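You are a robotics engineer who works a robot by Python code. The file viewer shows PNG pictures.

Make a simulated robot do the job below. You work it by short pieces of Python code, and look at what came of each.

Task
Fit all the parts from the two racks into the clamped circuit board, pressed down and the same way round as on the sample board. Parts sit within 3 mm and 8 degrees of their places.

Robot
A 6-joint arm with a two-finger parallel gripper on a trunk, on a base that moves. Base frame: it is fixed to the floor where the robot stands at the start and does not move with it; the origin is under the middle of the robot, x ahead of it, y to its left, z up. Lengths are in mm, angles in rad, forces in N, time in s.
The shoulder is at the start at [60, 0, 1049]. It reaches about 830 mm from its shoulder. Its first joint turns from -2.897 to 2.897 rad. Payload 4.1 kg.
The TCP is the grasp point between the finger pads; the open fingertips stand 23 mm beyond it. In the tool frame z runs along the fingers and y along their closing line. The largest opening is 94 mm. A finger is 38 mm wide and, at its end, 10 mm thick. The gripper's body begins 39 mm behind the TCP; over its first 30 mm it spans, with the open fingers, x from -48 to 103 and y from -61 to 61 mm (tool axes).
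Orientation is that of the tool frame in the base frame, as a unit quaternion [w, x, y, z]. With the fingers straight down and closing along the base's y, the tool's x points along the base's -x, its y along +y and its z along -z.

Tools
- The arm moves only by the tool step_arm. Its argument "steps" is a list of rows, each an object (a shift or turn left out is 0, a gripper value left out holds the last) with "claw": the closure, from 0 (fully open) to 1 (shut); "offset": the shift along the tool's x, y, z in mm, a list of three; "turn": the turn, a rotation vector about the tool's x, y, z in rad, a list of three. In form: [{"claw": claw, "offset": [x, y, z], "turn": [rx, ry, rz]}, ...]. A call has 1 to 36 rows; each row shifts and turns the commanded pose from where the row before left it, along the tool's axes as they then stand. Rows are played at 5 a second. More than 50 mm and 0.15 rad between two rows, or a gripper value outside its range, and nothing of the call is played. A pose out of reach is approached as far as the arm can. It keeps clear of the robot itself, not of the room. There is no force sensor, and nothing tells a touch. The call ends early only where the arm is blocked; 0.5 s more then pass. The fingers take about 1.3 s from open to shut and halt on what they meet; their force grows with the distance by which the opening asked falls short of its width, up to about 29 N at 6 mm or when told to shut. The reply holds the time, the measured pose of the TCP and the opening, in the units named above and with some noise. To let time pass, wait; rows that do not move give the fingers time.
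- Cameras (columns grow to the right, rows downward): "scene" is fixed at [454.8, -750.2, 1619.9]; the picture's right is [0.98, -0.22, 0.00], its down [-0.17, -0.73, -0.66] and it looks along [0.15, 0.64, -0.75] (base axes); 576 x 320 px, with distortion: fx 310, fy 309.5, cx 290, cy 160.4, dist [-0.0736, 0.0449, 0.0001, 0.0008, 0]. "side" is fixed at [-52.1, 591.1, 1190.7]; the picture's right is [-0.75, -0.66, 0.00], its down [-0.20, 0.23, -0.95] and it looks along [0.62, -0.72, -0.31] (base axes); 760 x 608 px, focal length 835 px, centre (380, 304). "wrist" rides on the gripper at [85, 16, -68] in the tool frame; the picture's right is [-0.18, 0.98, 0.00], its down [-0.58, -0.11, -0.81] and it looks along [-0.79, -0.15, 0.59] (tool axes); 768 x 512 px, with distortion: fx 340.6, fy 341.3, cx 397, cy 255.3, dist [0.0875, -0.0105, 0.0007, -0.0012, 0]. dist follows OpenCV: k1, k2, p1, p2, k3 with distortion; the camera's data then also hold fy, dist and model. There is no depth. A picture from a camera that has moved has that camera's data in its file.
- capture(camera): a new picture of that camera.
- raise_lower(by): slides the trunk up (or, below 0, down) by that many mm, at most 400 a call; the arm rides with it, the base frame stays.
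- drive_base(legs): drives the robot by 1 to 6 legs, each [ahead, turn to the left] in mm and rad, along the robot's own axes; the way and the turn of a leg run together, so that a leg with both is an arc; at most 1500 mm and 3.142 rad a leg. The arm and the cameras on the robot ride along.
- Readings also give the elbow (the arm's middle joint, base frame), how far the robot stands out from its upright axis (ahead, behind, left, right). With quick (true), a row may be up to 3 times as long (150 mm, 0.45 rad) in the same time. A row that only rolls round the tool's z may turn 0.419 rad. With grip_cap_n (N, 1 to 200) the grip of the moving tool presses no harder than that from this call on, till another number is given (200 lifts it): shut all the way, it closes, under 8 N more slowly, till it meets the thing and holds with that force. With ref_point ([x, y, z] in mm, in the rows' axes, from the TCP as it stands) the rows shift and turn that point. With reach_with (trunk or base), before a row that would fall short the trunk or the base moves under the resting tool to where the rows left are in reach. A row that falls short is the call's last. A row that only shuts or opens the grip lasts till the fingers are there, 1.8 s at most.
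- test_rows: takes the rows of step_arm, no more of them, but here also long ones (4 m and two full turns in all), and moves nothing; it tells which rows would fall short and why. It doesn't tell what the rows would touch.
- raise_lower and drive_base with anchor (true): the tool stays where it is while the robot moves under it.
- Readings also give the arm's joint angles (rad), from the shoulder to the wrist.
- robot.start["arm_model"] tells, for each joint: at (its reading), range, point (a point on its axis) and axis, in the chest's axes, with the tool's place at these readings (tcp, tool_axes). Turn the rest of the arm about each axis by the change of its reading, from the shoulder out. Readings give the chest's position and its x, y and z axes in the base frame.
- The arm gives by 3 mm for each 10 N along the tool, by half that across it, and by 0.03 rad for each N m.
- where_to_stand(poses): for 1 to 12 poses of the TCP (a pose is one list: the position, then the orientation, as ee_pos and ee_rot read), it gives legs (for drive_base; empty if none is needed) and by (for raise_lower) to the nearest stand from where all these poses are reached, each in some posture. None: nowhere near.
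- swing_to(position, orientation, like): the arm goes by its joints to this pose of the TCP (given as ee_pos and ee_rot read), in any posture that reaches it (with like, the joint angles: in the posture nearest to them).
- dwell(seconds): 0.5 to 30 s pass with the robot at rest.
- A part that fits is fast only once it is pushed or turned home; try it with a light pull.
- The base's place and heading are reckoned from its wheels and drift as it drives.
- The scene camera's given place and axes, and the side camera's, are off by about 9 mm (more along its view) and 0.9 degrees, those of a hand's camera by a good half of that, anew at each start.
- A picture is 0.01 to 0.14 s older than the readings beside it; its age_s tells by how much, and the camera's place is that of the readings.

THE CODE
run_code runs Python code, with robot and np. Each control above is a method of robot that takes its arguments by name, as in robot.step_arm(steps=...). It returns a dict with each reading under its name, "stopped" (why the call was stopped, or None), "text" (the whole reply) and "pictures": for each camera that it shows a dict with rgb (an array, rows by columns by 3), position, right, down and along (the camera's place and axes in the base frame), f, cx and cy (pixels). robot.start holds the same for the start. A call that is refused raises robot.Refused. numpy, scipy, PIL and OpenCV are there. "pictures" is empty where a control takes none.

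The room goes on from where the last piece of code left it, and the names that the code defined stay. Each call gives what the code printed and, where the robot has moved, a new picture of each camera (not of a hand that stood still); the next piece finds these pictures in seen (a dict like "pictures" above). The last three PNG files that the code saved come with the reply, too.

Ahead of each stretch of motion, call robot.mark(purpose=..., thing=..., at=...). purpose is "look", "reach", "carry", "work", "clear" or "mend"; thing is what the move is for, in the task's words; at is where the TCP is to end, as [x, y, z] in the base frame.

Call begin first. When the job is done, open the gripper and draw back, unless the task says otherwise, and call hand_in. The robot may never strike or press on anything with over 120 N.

Request:
begin()

```text
The code runs in /workdir/runs/start0.
t: 0.0
ee_pos: [298.7, -284.8, 1145.2]
ee_rot: [0.001, 0.0, 1.0, -0.001]
finger_gap: 94.0
joint angles: [0.873, -0.002, 0.0, 1.798, 0.0, 1.346, -0.873]
elbow: [82.2, -27.5, 1361.7]
trunk travel left (down, up): [-479.0, 111.0]
robot x, y, heading: [5.1, -1.4, -0.002]
stands out: [352.0, 255.0, 274.0, 346.0]
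chest position: [-0.2, -0.0, 1049.5]
chest axes: [[1.0, 0.0, 0.0], [0.0, 1.0, 0.0], [0.0, 0.0, 1.0]]
at 0 s; pictures: scene, wrist, side
```

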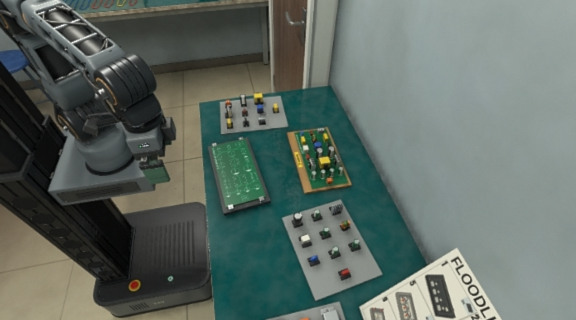

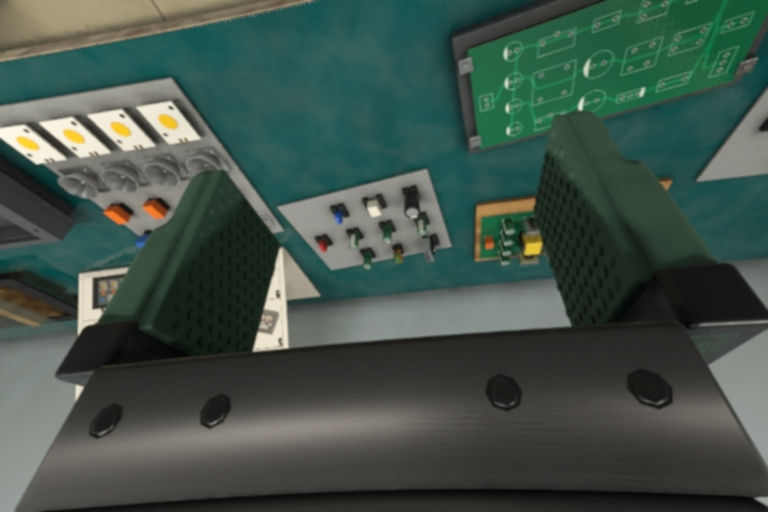

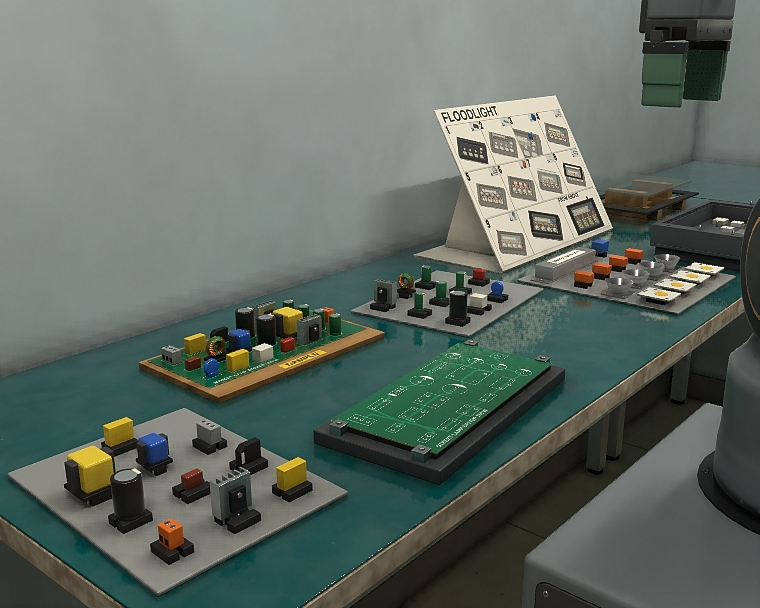

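```python
import json, cv2, os
from PIL import Image
print(robot.start.keys())
for k,v in robot.start.items():
    if k not in('pictures','text'): print(k, v)
for c,p in robot.start['pictures'].items():
    print(c,{k:(v if k!='rgb' else v.shape) for k,v in p.items()})
print(os.getcwd(), os.listdir('.'))
def crop(img,x0,y0,x1,y1,s,name):
    im=Image.fromarray(img[y0:y1,x0:x1]).resize((int((x1-x0)*s),int((y1-y0)*s)),Image.BICUBIC); im.save(name)
P=robot.start['pictures']
crop(P['side']['rgb'],0,380,380,608,4,'a.png')
crop(P['side']['rgb'],120,240,580,490,3.4,'b.png')
crop(P['scene']['rgb'],190,80,400,310,5,'c.png')
```

```text
dict_keys(['stopped', 'text', 't', 'ee_pos', 'ee_rot', 'finger_gap', 'joint angles', 'elbow', 'trunk travel left (down, up)', 'robot x, y, heading', 'stands out', 'chest position', 'chest axes', 'pictures', 'arm_model'])
stopped None
t 0.0
ee_pos [298.7, -284.8, 1145.2]
ee_rot [0.001, 0.0, 1.0, -0.001]
finger_gap 94.0
joint angles [0.873, -0.002, 0.0, 1.798, 0.0, 1.346, -0.873]
elbow [82.2, -27.5, 1361.7]
trunk travel left (down, up) [-479.0, 111.0]
robot x, y, heading [5.1, -1.4, -0.002]
stands out [352.0, 255.0, 274.0, 346.0]
chest position [-0.2, -0.0, 1049.5]
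chest axes [[1.0, 0.0, 0.0], [0.0, 1.0, 0.0], [0.0, 0.0, 1.0]]
arm_model {'at': [0.87249, -0.00209, 0.0, 1.79717, 0.0, 1.34652, -0.87232], 'range': [[-2.86234, 2.86234], [-1.46608, 2.05949], [0.0, 0.0], [0.03491, 2.56563], [-2.86234, 2.86234], [-2.00713, 2.00713], [-3.00197, 3.00197]], 'point': [[60.0, 0.0, -160.8], [60.0, 0.0, 0.1], [59.9, 0.1, 93.7], [82.9, -27.3, 312.3], [155.7, -113.9, 323.7], [299.2, -285.0, 272.7], [299.2, -285.0, 202.7]], 'axis': [[0.0, 0.0, -1.0], [0.7659, 0.643, 0.0], [0.0, 0.0, 0.0], [0.7659, 0.643, 0.0], [0.6268, -0.7467, -0.2224], [0.7659, 0.643, -0.0001], [0.0, -0.0001, -1.0]], 'slides': [False, False, False, False, False, False, False], 'tcp': [299.2, -285.0, 95.7], 'tool_axes': [[-1.0, 0.0001, 0.0], [0.0001, 1.0, -0.0001], [0.0, -0.0001, -1.0]]}
scene {'position': array([ 454.8, -750.2, 1619.9]), 'right': array([ 0.9751, -0.2219,  0.    ]), 'down': array([-0.1666, -0.7321, -0.6605]), 'along': array([ 0.1466,  0.644 , -0.7508]), 'f': 310.0, 'cx': 290.0, 'cy': 160.4, 'fy': 309.5, 'dist': array([-0.0736,  0.0449,  0.0001,  0.0008,  0.    ]), 'model': 'radial', 'age_s': 0.104, 'rgb': (320, 576, 3)}
wrist {'position': array([ 213.2, -268.3, 1215. ]), 'right': array([ 1.828e-01,  9.832e-01, -8.000e-04]), 'down': array([ 0.5812, -0.1074,  0.8066]), 'along': array([ 0.7929, -0.1479, -0.5911]), 'f': 340.6, 'cx': 397.0, 'cy': 255.3, 'fy': 341.3, 'dist': array([ 0.0875, -0.0105,  0.0007, -0.0012,  0.    ]), 'model': 'radial', 'age_s': 0.082, 'rgb': (512, 768, 3)}
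side {'position': array([ -52.1,  591.1, 1190.7]), 'right': array([-0.7546, -0.6562,  0.    ]), 'down': array([-0.2015,  0.2317, -0.9517]), 'along': array([ 0.6245, -0.7181, -0.3071]), 'f': 835.2, 'cx': 380.0, 'cy': 304.0, 'age_s': 0.101, 'rgb': (608, 760, 3)}
/workdir/runs/start0 ['now.json', '.link', '.new', '.mark', '.shown', 'printed.txt', 'pics']
at 0 s; pictures: a.png, b.png, c.png
```

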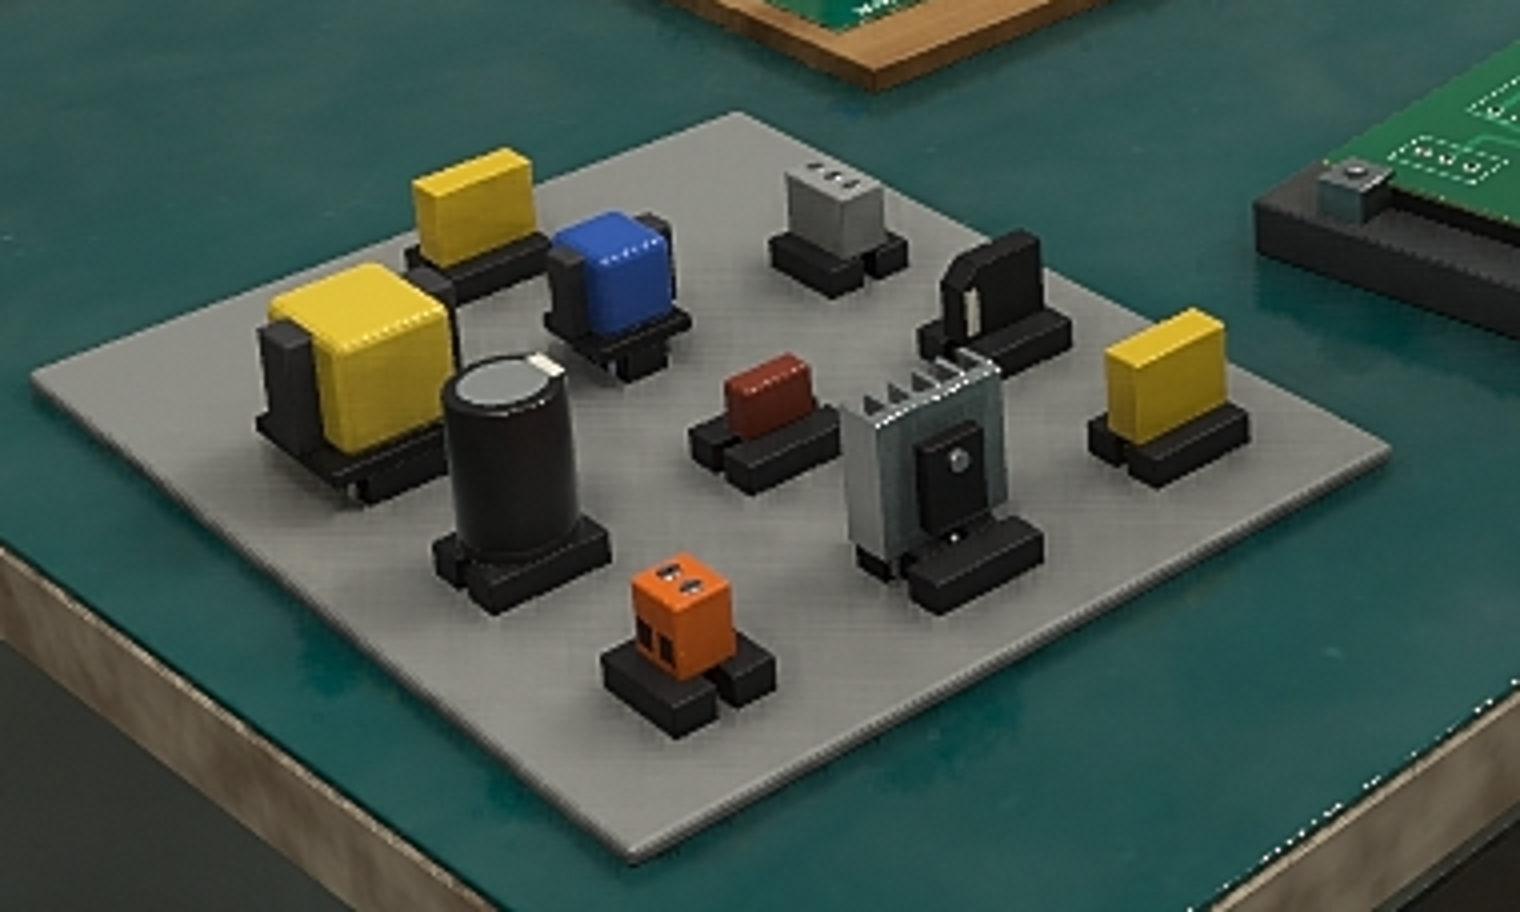

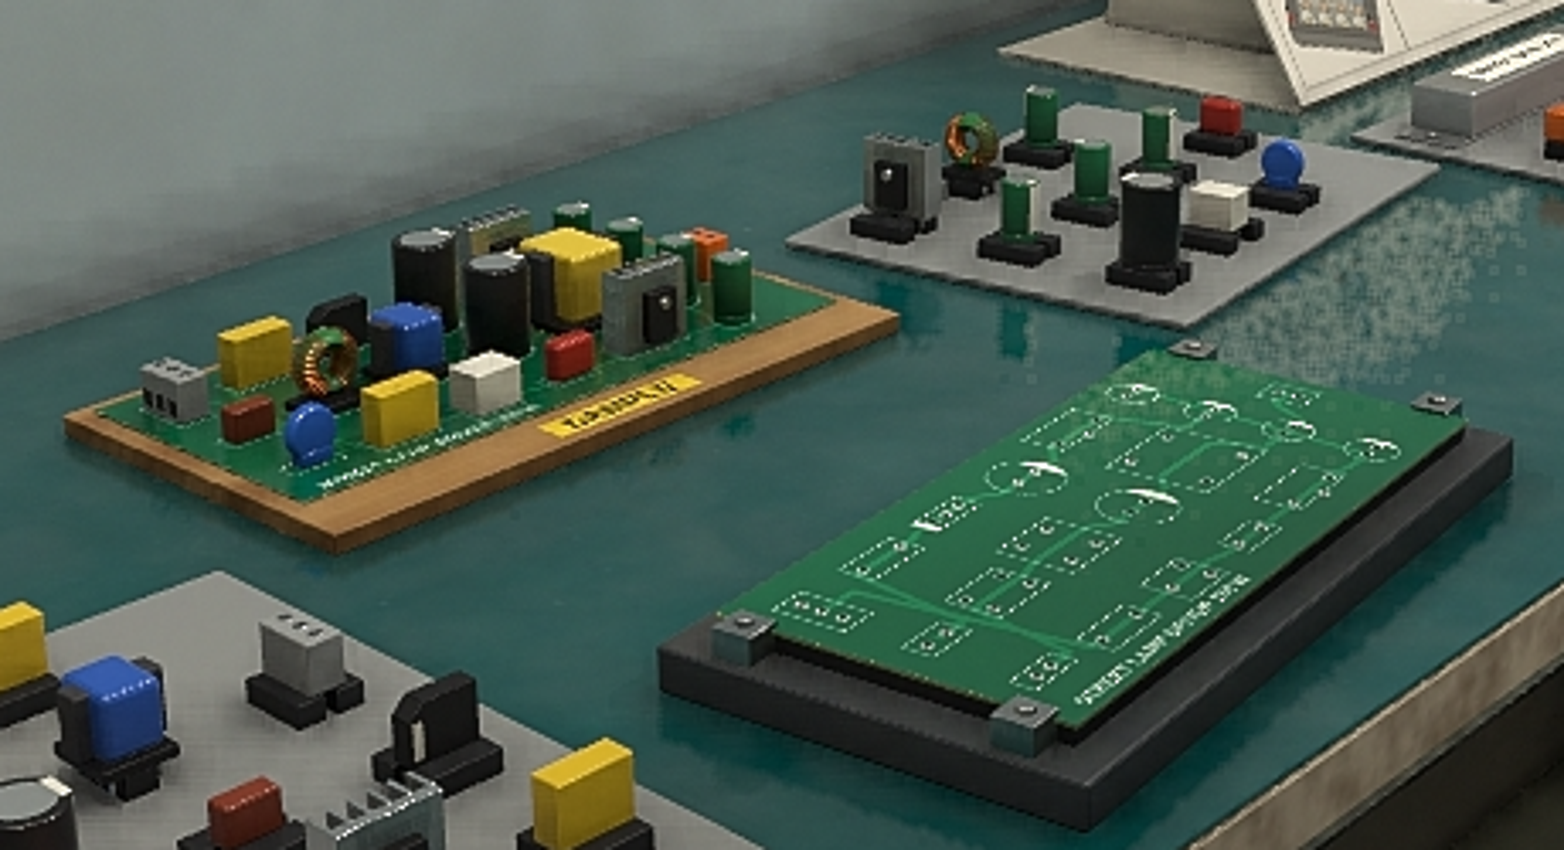

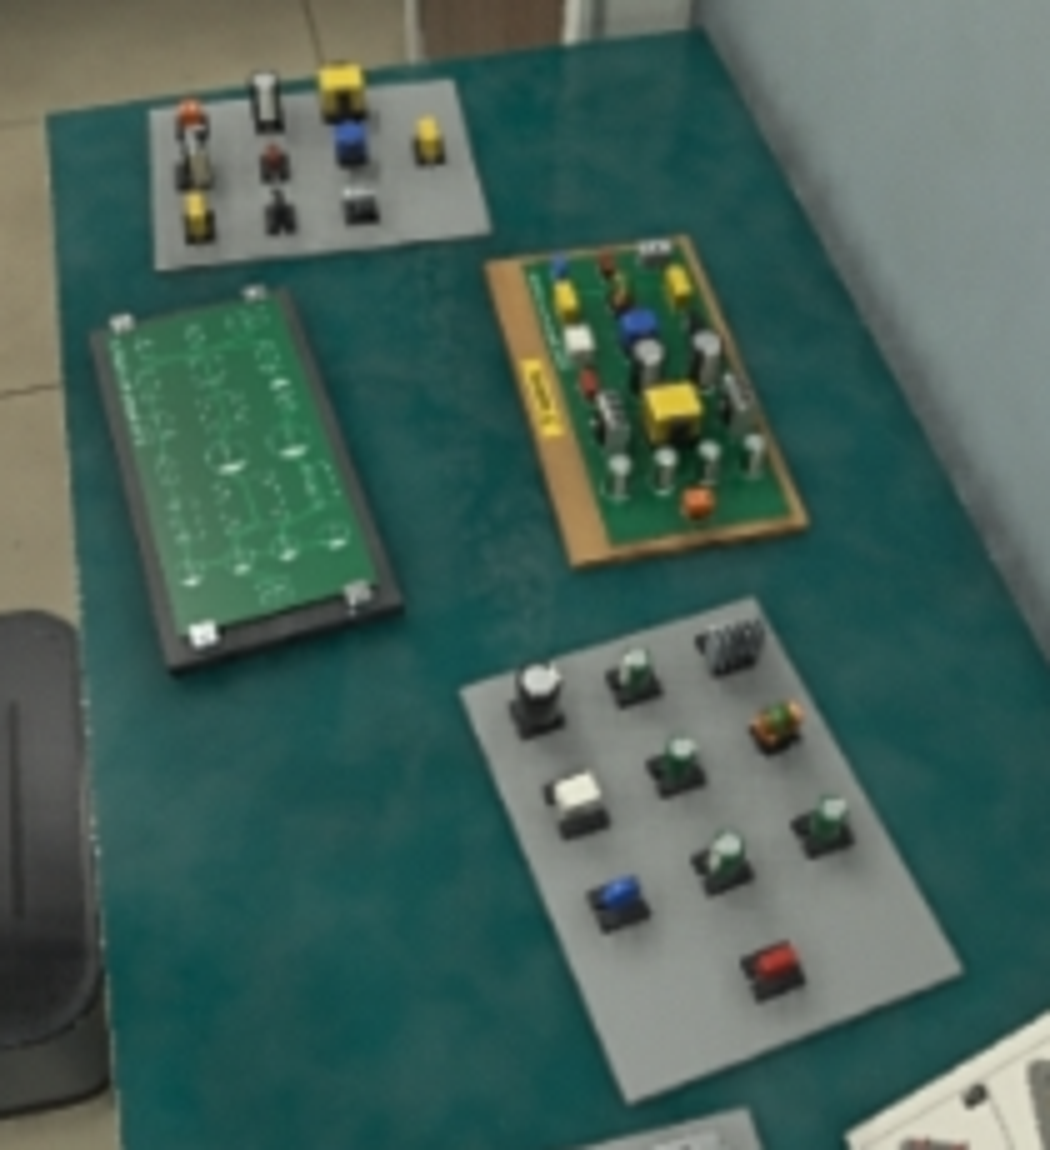

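```python
from scipy.spatial.transform import Rotation as Rot
from scipy.optimize import least_squares
def camdict(p):
    R=np.array([p['right'],p['down'],p['along']],float)
    U,S,Vt=np.linalg.svd(R); R=U@Vt
    return dict(R=R,C=np.array(p['position'],float),fx=p['f'],fy=p.get('fy',p['f']),cx=p['cx'],cy=p['cy'],dist=np.array(p.get('dist',np.zeros(5)),float),rgb=p['rgb'])
def proj(c,X):
    X=np.asarray(X,float); Y=(X-c['C'])@c['R'].T
    x=Y[...,0]/Y[...,2]; y=Y[...,1]/Y[...,2]
    k1,k2,p1,p2,k3=c['dist']; r2=x*x+y*y
    f=1+k1*r2+k2*r2*r2+k3*r2**3
    xd=x*f+2*p1*x*y+p2*(r2+2*x*x); yd=y*f+p1*(r2+2*y*y)+2*p2*x*y
    return np.stack([c['fx']*xd+c['cx'],c['fy']*yd+c['cy']],-1)
def ray(c,uv):
    uv=np.asarray(uv,float); xd=(uv[...,0]-c['cx'])/c['fx']; yd=(uv[...,1]-c['cy'])/c['fy']
    k1,k2,p1,p2,k3=c['dist']; x=xd.copy(); y=yd.copy()
    for i in range(30):
        r2=x*x+y*y; f=1+k1*r2+k2*r2*r2+k3*r2**3
        x=(xd-2*p1*x*y-p2*(r2+2*x*x))/f; y=(yd-p1*(r2+2*y*y)-2*p2*x*y)/f
    d=np.stack([x,y,np.ones_like(x)],-1)@c['R']
    return d/np.linalg.norm(d,axis=-1,keepdims=True)
def onz(c,uv,z):
    d=ray(c,uv); t=(z-c['C'][2])/d[...,2]
    return c['C']+d*t[...,None]
def tri(obs):
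    A=np.zeros((3,3)); b=np.zeros(3)
    for c,uv in obs:
        d=ray(c,uv); M=np.eye(3)-np.outer(d,d); A+=M; b+=M@c['C']
    X=np.linalg.solve(A,b)
    return X,[np.round(proj(c,X)-np.array(uv),1) for c,uv in obs]
def avgcap(cam,n=6):
    ps=[robot.capture(camera=cam) for i in range(n)]
    a=np.mean([p['pictures'][cam]['rgb'].astype(float) for p in ps],0)
    c=camdict(ps[-1]['pictures'][cam]); c['rgb']=np.clip(a+.5,0,255).astype(np.uint8)
    return c,ps
S0,ps=avgcap('side',8); C0,_=avgcap('scene',8); W0,pw=avgcap('wrist',8)
print(pw[0].keys()); print(pw[0]['text'])
for p in pw: print(p.get('t'),p.get('ee_pos'),p.get('ee_rot'),p['pictures']['wrist']['position'],p['pictures']['wrist']['along'])
def gridcrop(img,x0,y0,x1,y1,s,name,step=10,pts=None,gam=1.0):
    sub=img[y0:y1,x0:x1]
    if gam!=1: sub=(255*(sub/255.)**gam).astype(np.uint8)
    im=cv2.resize(sub,None,fx=s,fy=s,interpolation=cv2.INTER_CUBIC)
    im=np.ascontiguousarray(im)
    if step:
        for x in range((x0//step+1)*step,x1,step):
            X=int((x-x0+.5)*s); cv2.line(im,(X,0),(X,8),(255,255,0),1)
            if x%(step*2)==0: cv2.putText(im,str(x),(X-12,20),cv2.FONT_HERSHEY_SIMPLEX,.4,(255,255,0),1)
        for y in range((y0//step+1)*step,y1,step):
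            Y=int((y-y0+.5)*s); cv2.line(im,(0,Y),(8,Y),(255,255,0),1)
            if y%(step*2)==0: cv2.putText(im,str(y),(10,Y+4),cv2.FONT_HERSHEY_SIMPLEX,.4,(255,255,0),1)
    if pts is not None:
        for p in pts:
            cv2.circle(im,(int((p[0]-x0+.5)*s),int((p[1]-y0+.5)*s)),3,(255,0,255),1)
    Image.fromarray(im).save(name)
gridcrop(W0['rgb'],260,0,768,300,3,'a.png')
gridcrop(S0['rgb'],130,280,400,410,6,'b.png')
gridcrop(S0['rgb'],340,240,560,350,7,'c.png')
```

```text
dict_keys(['stopped', 'text', 'taken', 'pictures'])
taken
None None None [ 213.2 -268.3 1215. ] [ 0.7929 -0.1479 -0.5911]
None None None [ 213.2 -268.3 1215. ] [ 0.7929 -0.1479 -0.5911]
None None None [ 213.2 -268.3 1215. ] [ 0.7929 -0.1479 -0.5911]
None None None [ 213.2 -268.3 1215. ] [ 0.7929 -0.1479 -0.5911]
None None None [ 213.2 -268.3 1215. ] [ 0.7929 -0.1479 -0.5911]
None None None [ 213.2 -268.3 1215. ] [ 0.7929 -0.1479 -0.5911]
None None None [ 213.2 -268.3 1215. ] [ 0.7929 -0.1479 -0.5911]
None None None [ 213.2 -268.3 1215. ] [ 0.7929 -0.1479 -0.5911]
at 0 s; pictures: a.png, b.png, c.png
```

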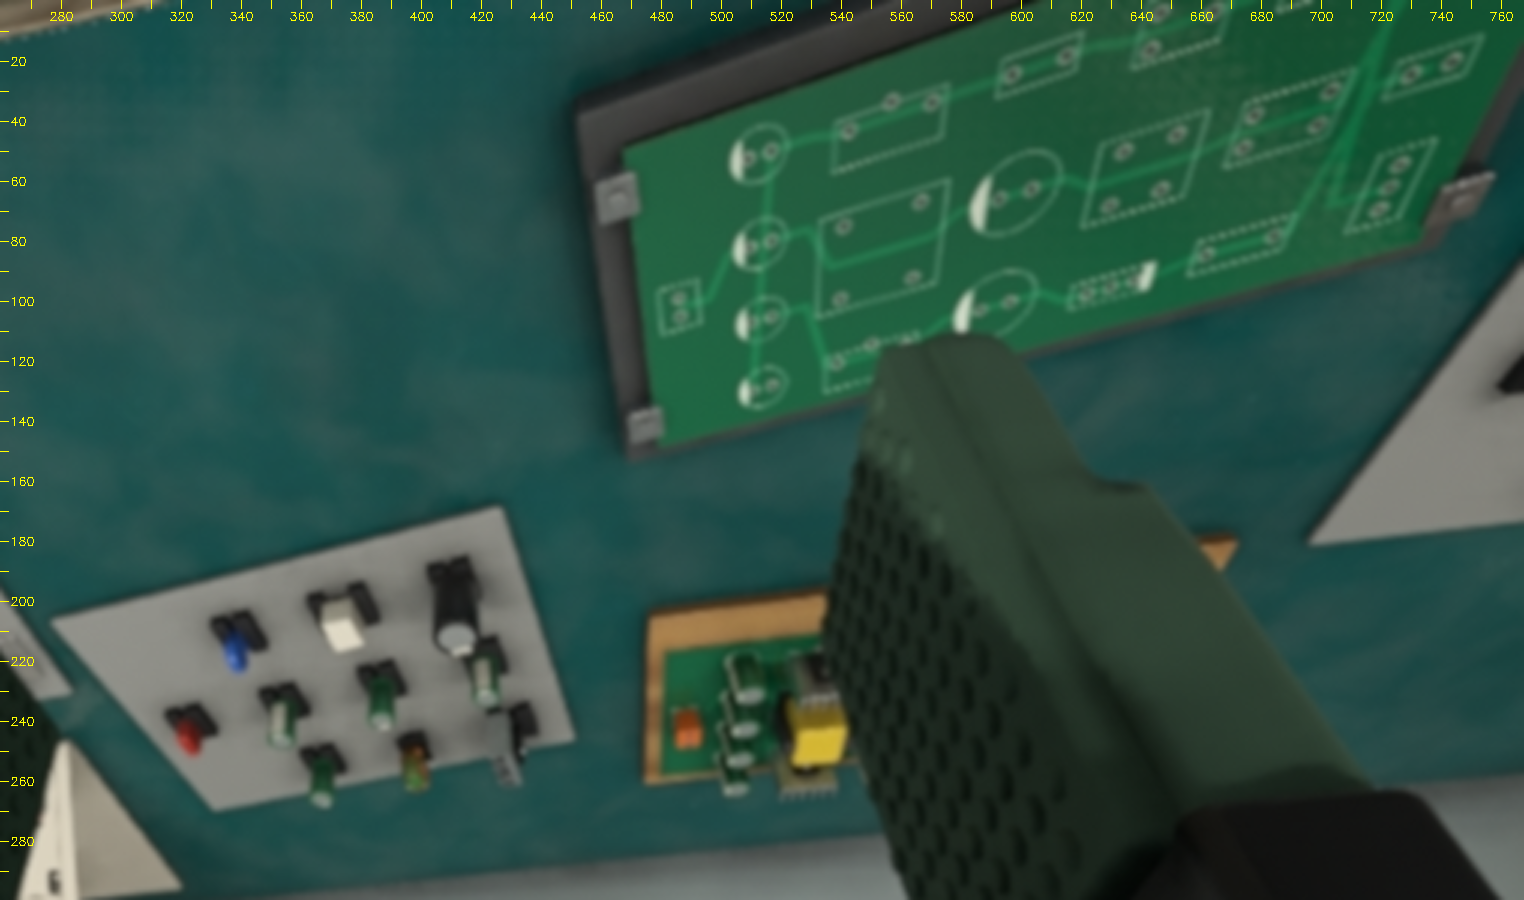

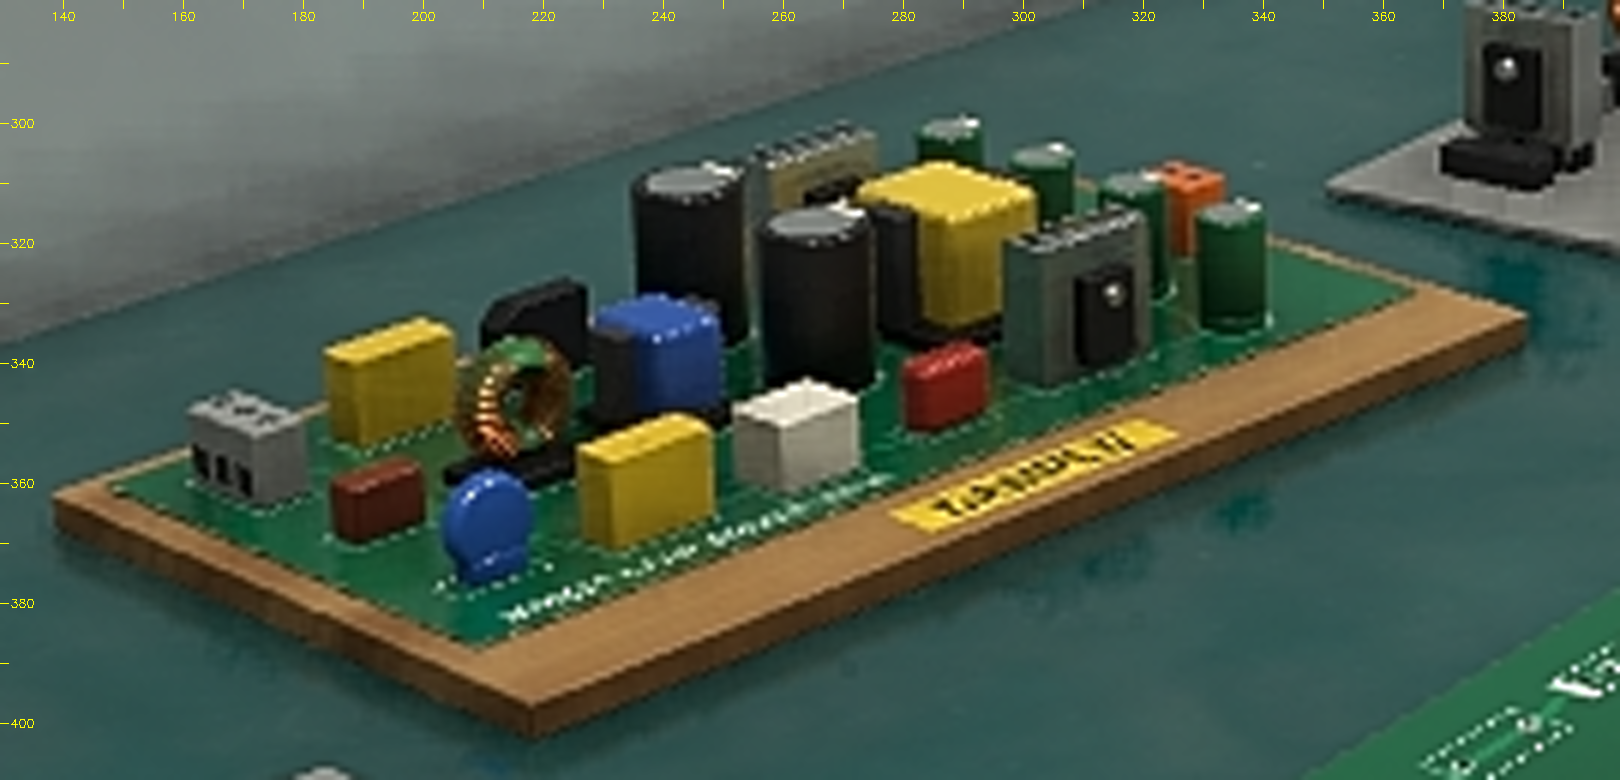

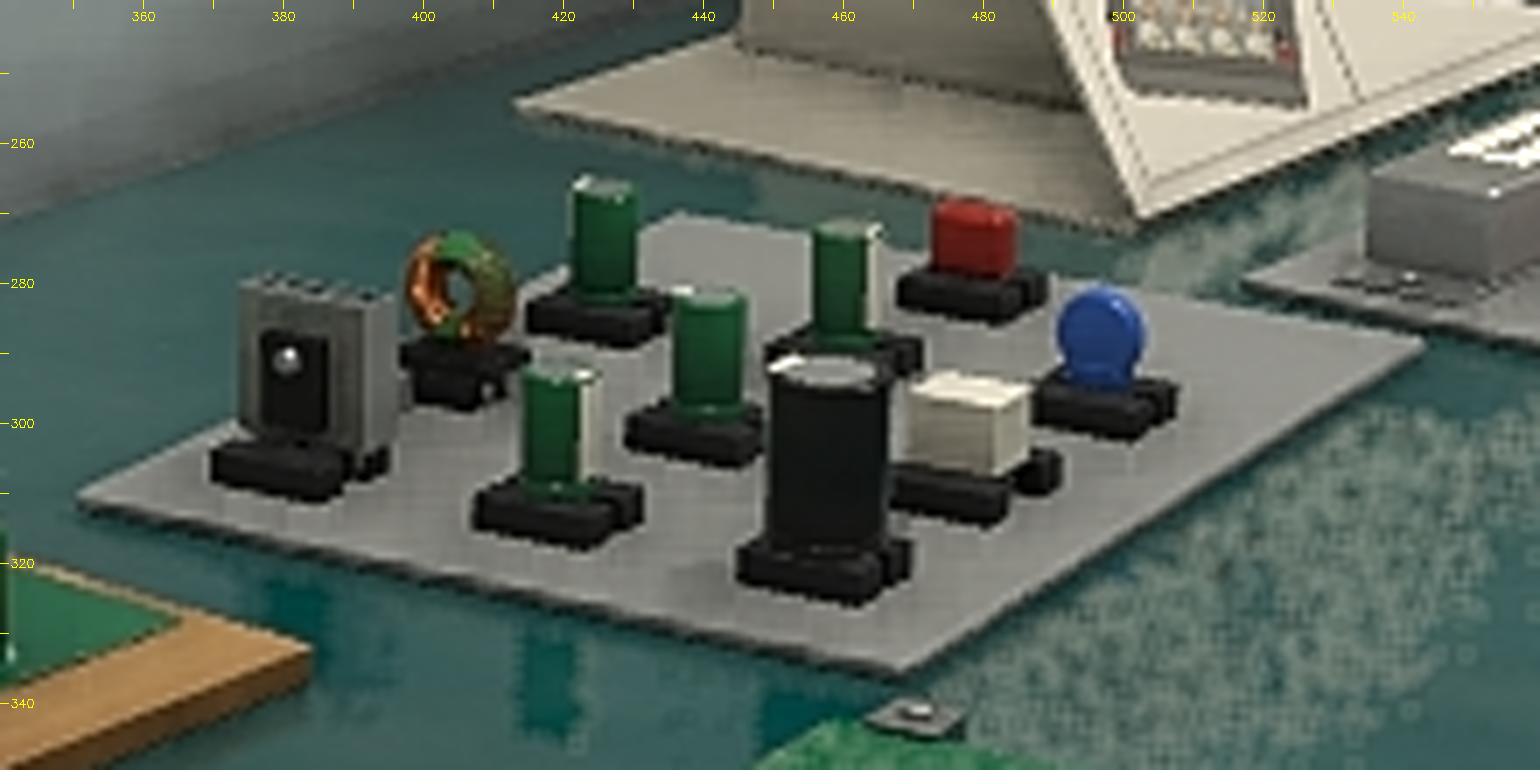

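```python
pts0={
'B++':[(S0,(351,310.5)),(W0,(451.5,246)),(C0,(340.1,198.9))],
'B-+':[(S0,(468,335)),(W0,(427,168.5)),(C0,(281.5,217.5))],
'B--':[(S0,(543,288.5)),(W0,(276.5,207)),(C0,(315.7,300.1))],
'B+-':[(S0,(437,270)),(W0,(331,269.5)),(C0,(381.9,273.1))],
'A+-':[(S0,(183.3,407.5)),(W0,(696,181)),(C0,(287.5,125.9))],
'A--':[(S0,(347,492.5)),(C0,(220.9,133.1))],
'A-+':[(S0,(157.8,593.5)),(C0,(219.5,101.5))],
'A++':[(S0,(7.5,473.5)),(C0,(280.5,95.5))],
'S--':[(S0,(384,332)),(W0,(476,204.5)),(C0,(304.3,192.7))],
'S-+':[(S0,(218.5,397)),(W0,(672.5,180)),(C0,(286.5,131.8))],
'S++':[(S0,(138.5,362)),(C0,(327.3,126.7))],
'S+-':[(W0,(474.5,261)),(C0,(351.2,183.5))],
'cl+-':[(S0,(470.8,341.3)),(W0,(475,141.5)),(C0,(261.2,198.3))],
'cl--':[(S0,(542.5,357.8)),(W0,(465.5,66)),(C0,(230.2,206.1))],
'cl++':[(S0,(338.7,422.3)),(W0,(747,66)),(C0,(240.5,138))],
'cl-+':[(S0,(421.2,448)),(C0,(213.9,144))],
}
for k,o in pts0.items():
    X,r=tri(o); print(k,np.round(X,1),r)
gridcrop(S0['rgb'],300,330,580,490,5.5,'a.png')
gridcrop(W0['rgb'],0,0,768,512,2,'b.png',step=20)
```

```text
B++ [ 733.8 -253.7  813.3] [array([ 2.4, -3.1]), array([ 3.3, -2.8]), array([1.7, 0.7])]
B-+ [ 542.6 -278.7  813.7] [array([ 3.7, -2.9]), array([ 4.5, -3.3]), array([2.1, 0.7])]
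B-- [ 576.  -530.1  815. ] [array([ 3.5, -2.9]), array([ 3.6, -3. ]), array([2.1, 0.3])]
B+- [ 765.2 -503.9  815.7] [array([ 3.2, -2.4]), array([ 3.1, -2.5]), array([2. , 0.3])]
A+- [646.8 107.9 812.1] [array([ 1.5, -3.7]), array([ 8.7, -3.4]), array([1.7, 1.5])]
A-- [387.6 130.5 815.2] [array([-1.2, -0.7]), array([-0.2,  0.2])]
A-+ [395.  319.7 817.3] [array([-3.8, -2.5]), array([-0.5,  0.6])]
A++ [651.3 304.9 813. ] [array([-4. , -3.3]), array([-0.5,  1. ])]
S-- [ 630.2 -208.1  815.6] [array([ 3.2, -2.3]), array([ 4.4, -2.3]), array([1.8, 0.9])]
S-+ [633.8  71.3 816.3] [array([ 0.7, -4.1]), array([ 8.1, -3.1]), array([1.4, 1.8])]
S++ [787.5  73.9 814.9] [array([-1.5, -1.3]), array([-0.3,  0.5])]
S+- [ 774.4 -217.6  833.4] [array([1.2, 1. ]), array([-0.2,  0.9])]
cl+- [ 493.7 -212.9  835.2] [array([ 3.3, -3.1]), array([ 5.4, -3.9]), array([2.1, 1. ])]
cl-- [ 399.  -222.7  835.9] [array([ 3.4, -3.9]), array([ 7.4, -5.8]), array([2.3, 1.5])]
cl++ [462.8  58.5 834.3] [array([ 1.3, -3.3]), array([13.1, -6. ]), array([1.7, 1.7])]
cl-+ [362.1  57.5 836.8] [array([0.6, 0.3]), array([ 0.1, -0.1])]
at 0 s; pictures: a.png, b.png
```

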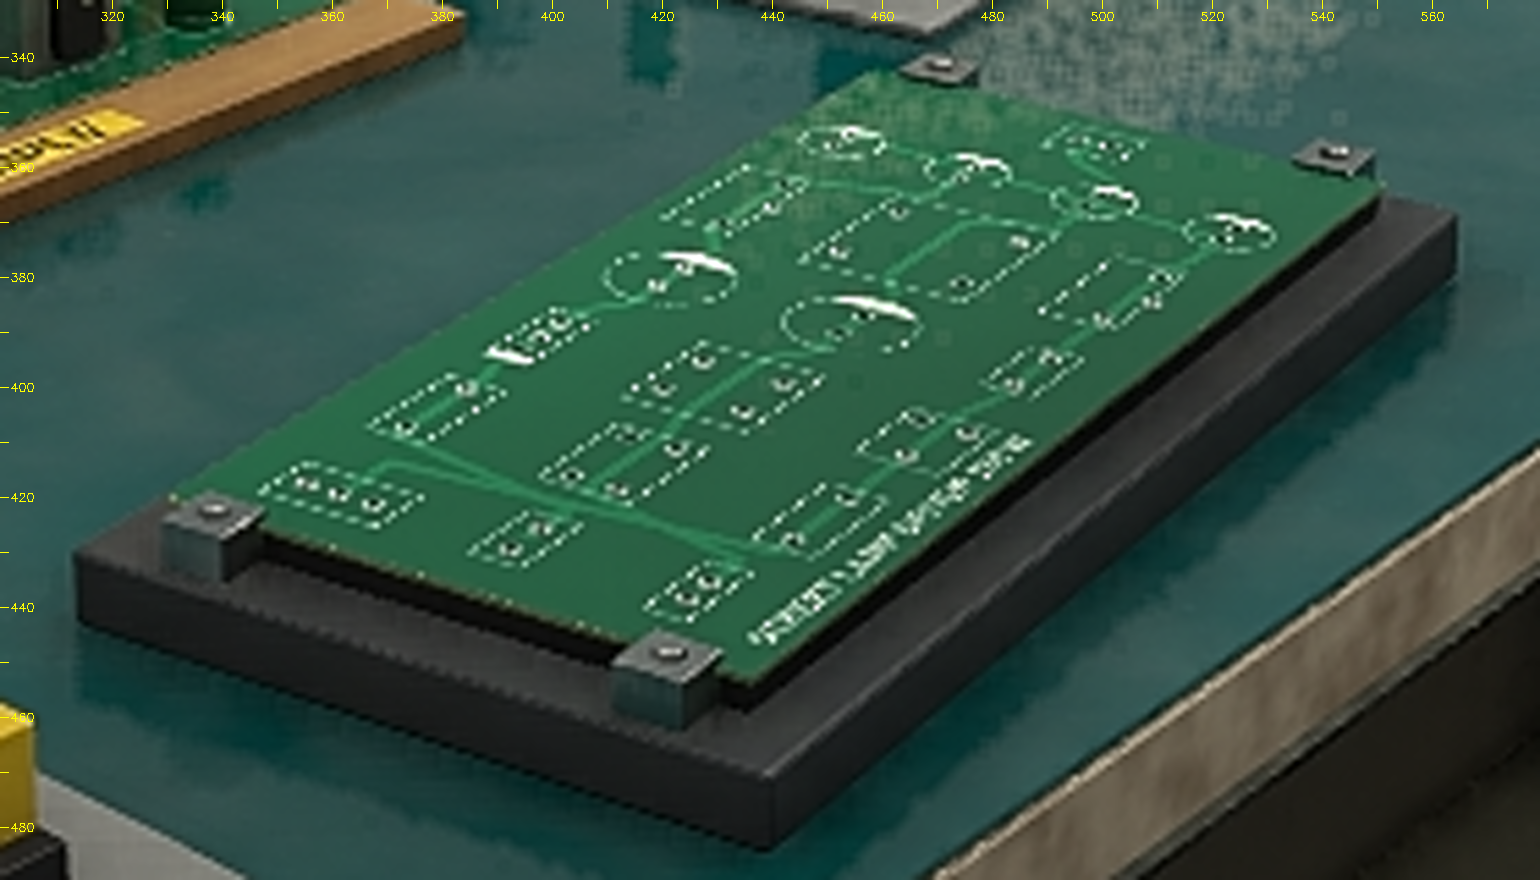

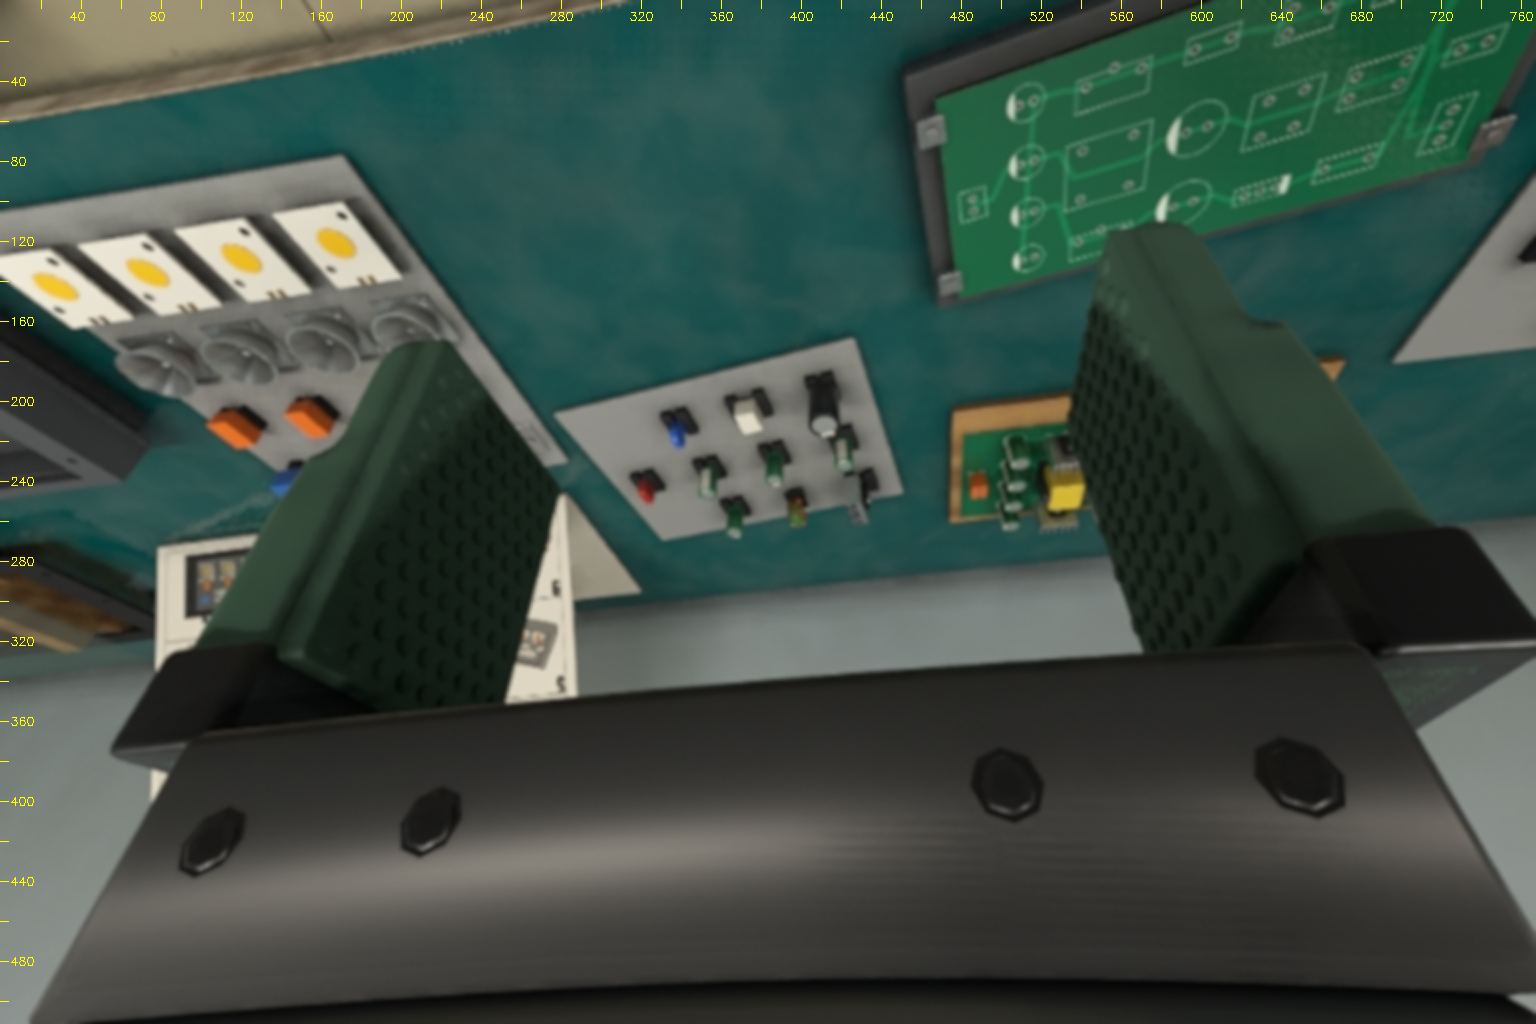

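```python
def rectify(c,z,x0,x1,y0,y1,s,frame=None):
    # picture: up = +x, left = +y
    xs=np.arange(x1,x0,-1/s); ys=np.arange(y1,y0,-1/s)
    X,Y=np.meshgrid(xs,ys,indexing='ij')
    Pw=np.stack([X,Y,np.full_like(X,z)],-1)
    if frame is not None: Pw=Pw@frame[0].T+frame[1]
    uv=proj(c,Pw).astype(np.float32)
    front=((Pw-c['C'])@c['R'][2])>0
    Yc=(Pw-c['C'])@c['R'].T
    bad=(~front)|(np.hypot(Yc[...,0],Yc[...,1])>1.7*Yc[...,2])
    im=cv2.remap(c['rgb'],uv[...,0],uv[...,1],cv2.INTER_CUBIC)
    im[bad]=0
    return im
def axes(im,x0,x1,y0,y1,s,step=20):
    im=np.ascontiguousarray(im)
    for y in range(int(np.ceil(y0/step))*step,int(y1),step):
        X=int((y1-y)*s); cv2.line(im,(X,0),(X,8),(255,255,0),1); cv2.putText(im,str(y),(X-12,20),cv2.FONT_HERSHEY_SIMPLEX,.4,(255,255,0),1)
    for x in range(int(np.ceil(x0/step))*step,int(x1),step):
        Y=int((x1-x)*s); cv2.line(im,(0,Y),(8,Y),(255,255,0),1); cv2.putText(im,str(x),(10,Y+4),cv2.FONT_HERSHEY_SIMPLEX,.4,(255,255,0),1)
    return im
b=(320,540,-250,90,4.5)
Image.fromarray(axes(rectify(W0,832,*b),*b)).save('a.png')
b=(-350,900,-900,500,1.1)
Image.fromarray(axes(rectify(C0,812,*b),*b,step=100)).save('b.png')
q=[0,0,1,0]
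poses=[[720,-440,870]+q,[665,-485,870]+q,[700,-290,870]+q,[555,280,880]+q,[612,205,870]+q,[420,285,870]+q,[370,-100,860]+q,[720,-440,940]+q]
r=robot.where_to_stand(poses=poses); print(r['text'])
r=robot.where_to_stand(poses=poses[3:7]); print(r['text'])
r=robot.where_to_stand(poses=poses[:3]+poses[6:]); print(r['text'])
gridcrop(C0['rgb'],0,0,288,320,4,'c.png',step=20)
```

```text
legs: [[0.0, -0.38], [403.9, 0.0], [0.0, 0.642]]
by: -300.0
legs: [[75.0, 0.0]]
by: 0.0
legs: [[0.0, -1.19], [403.9, 0.0], [0.0, 1.19]]
by: 100.0
at 0 s; pictures: scene, wrist, side, a.png, b.png, c.png
```

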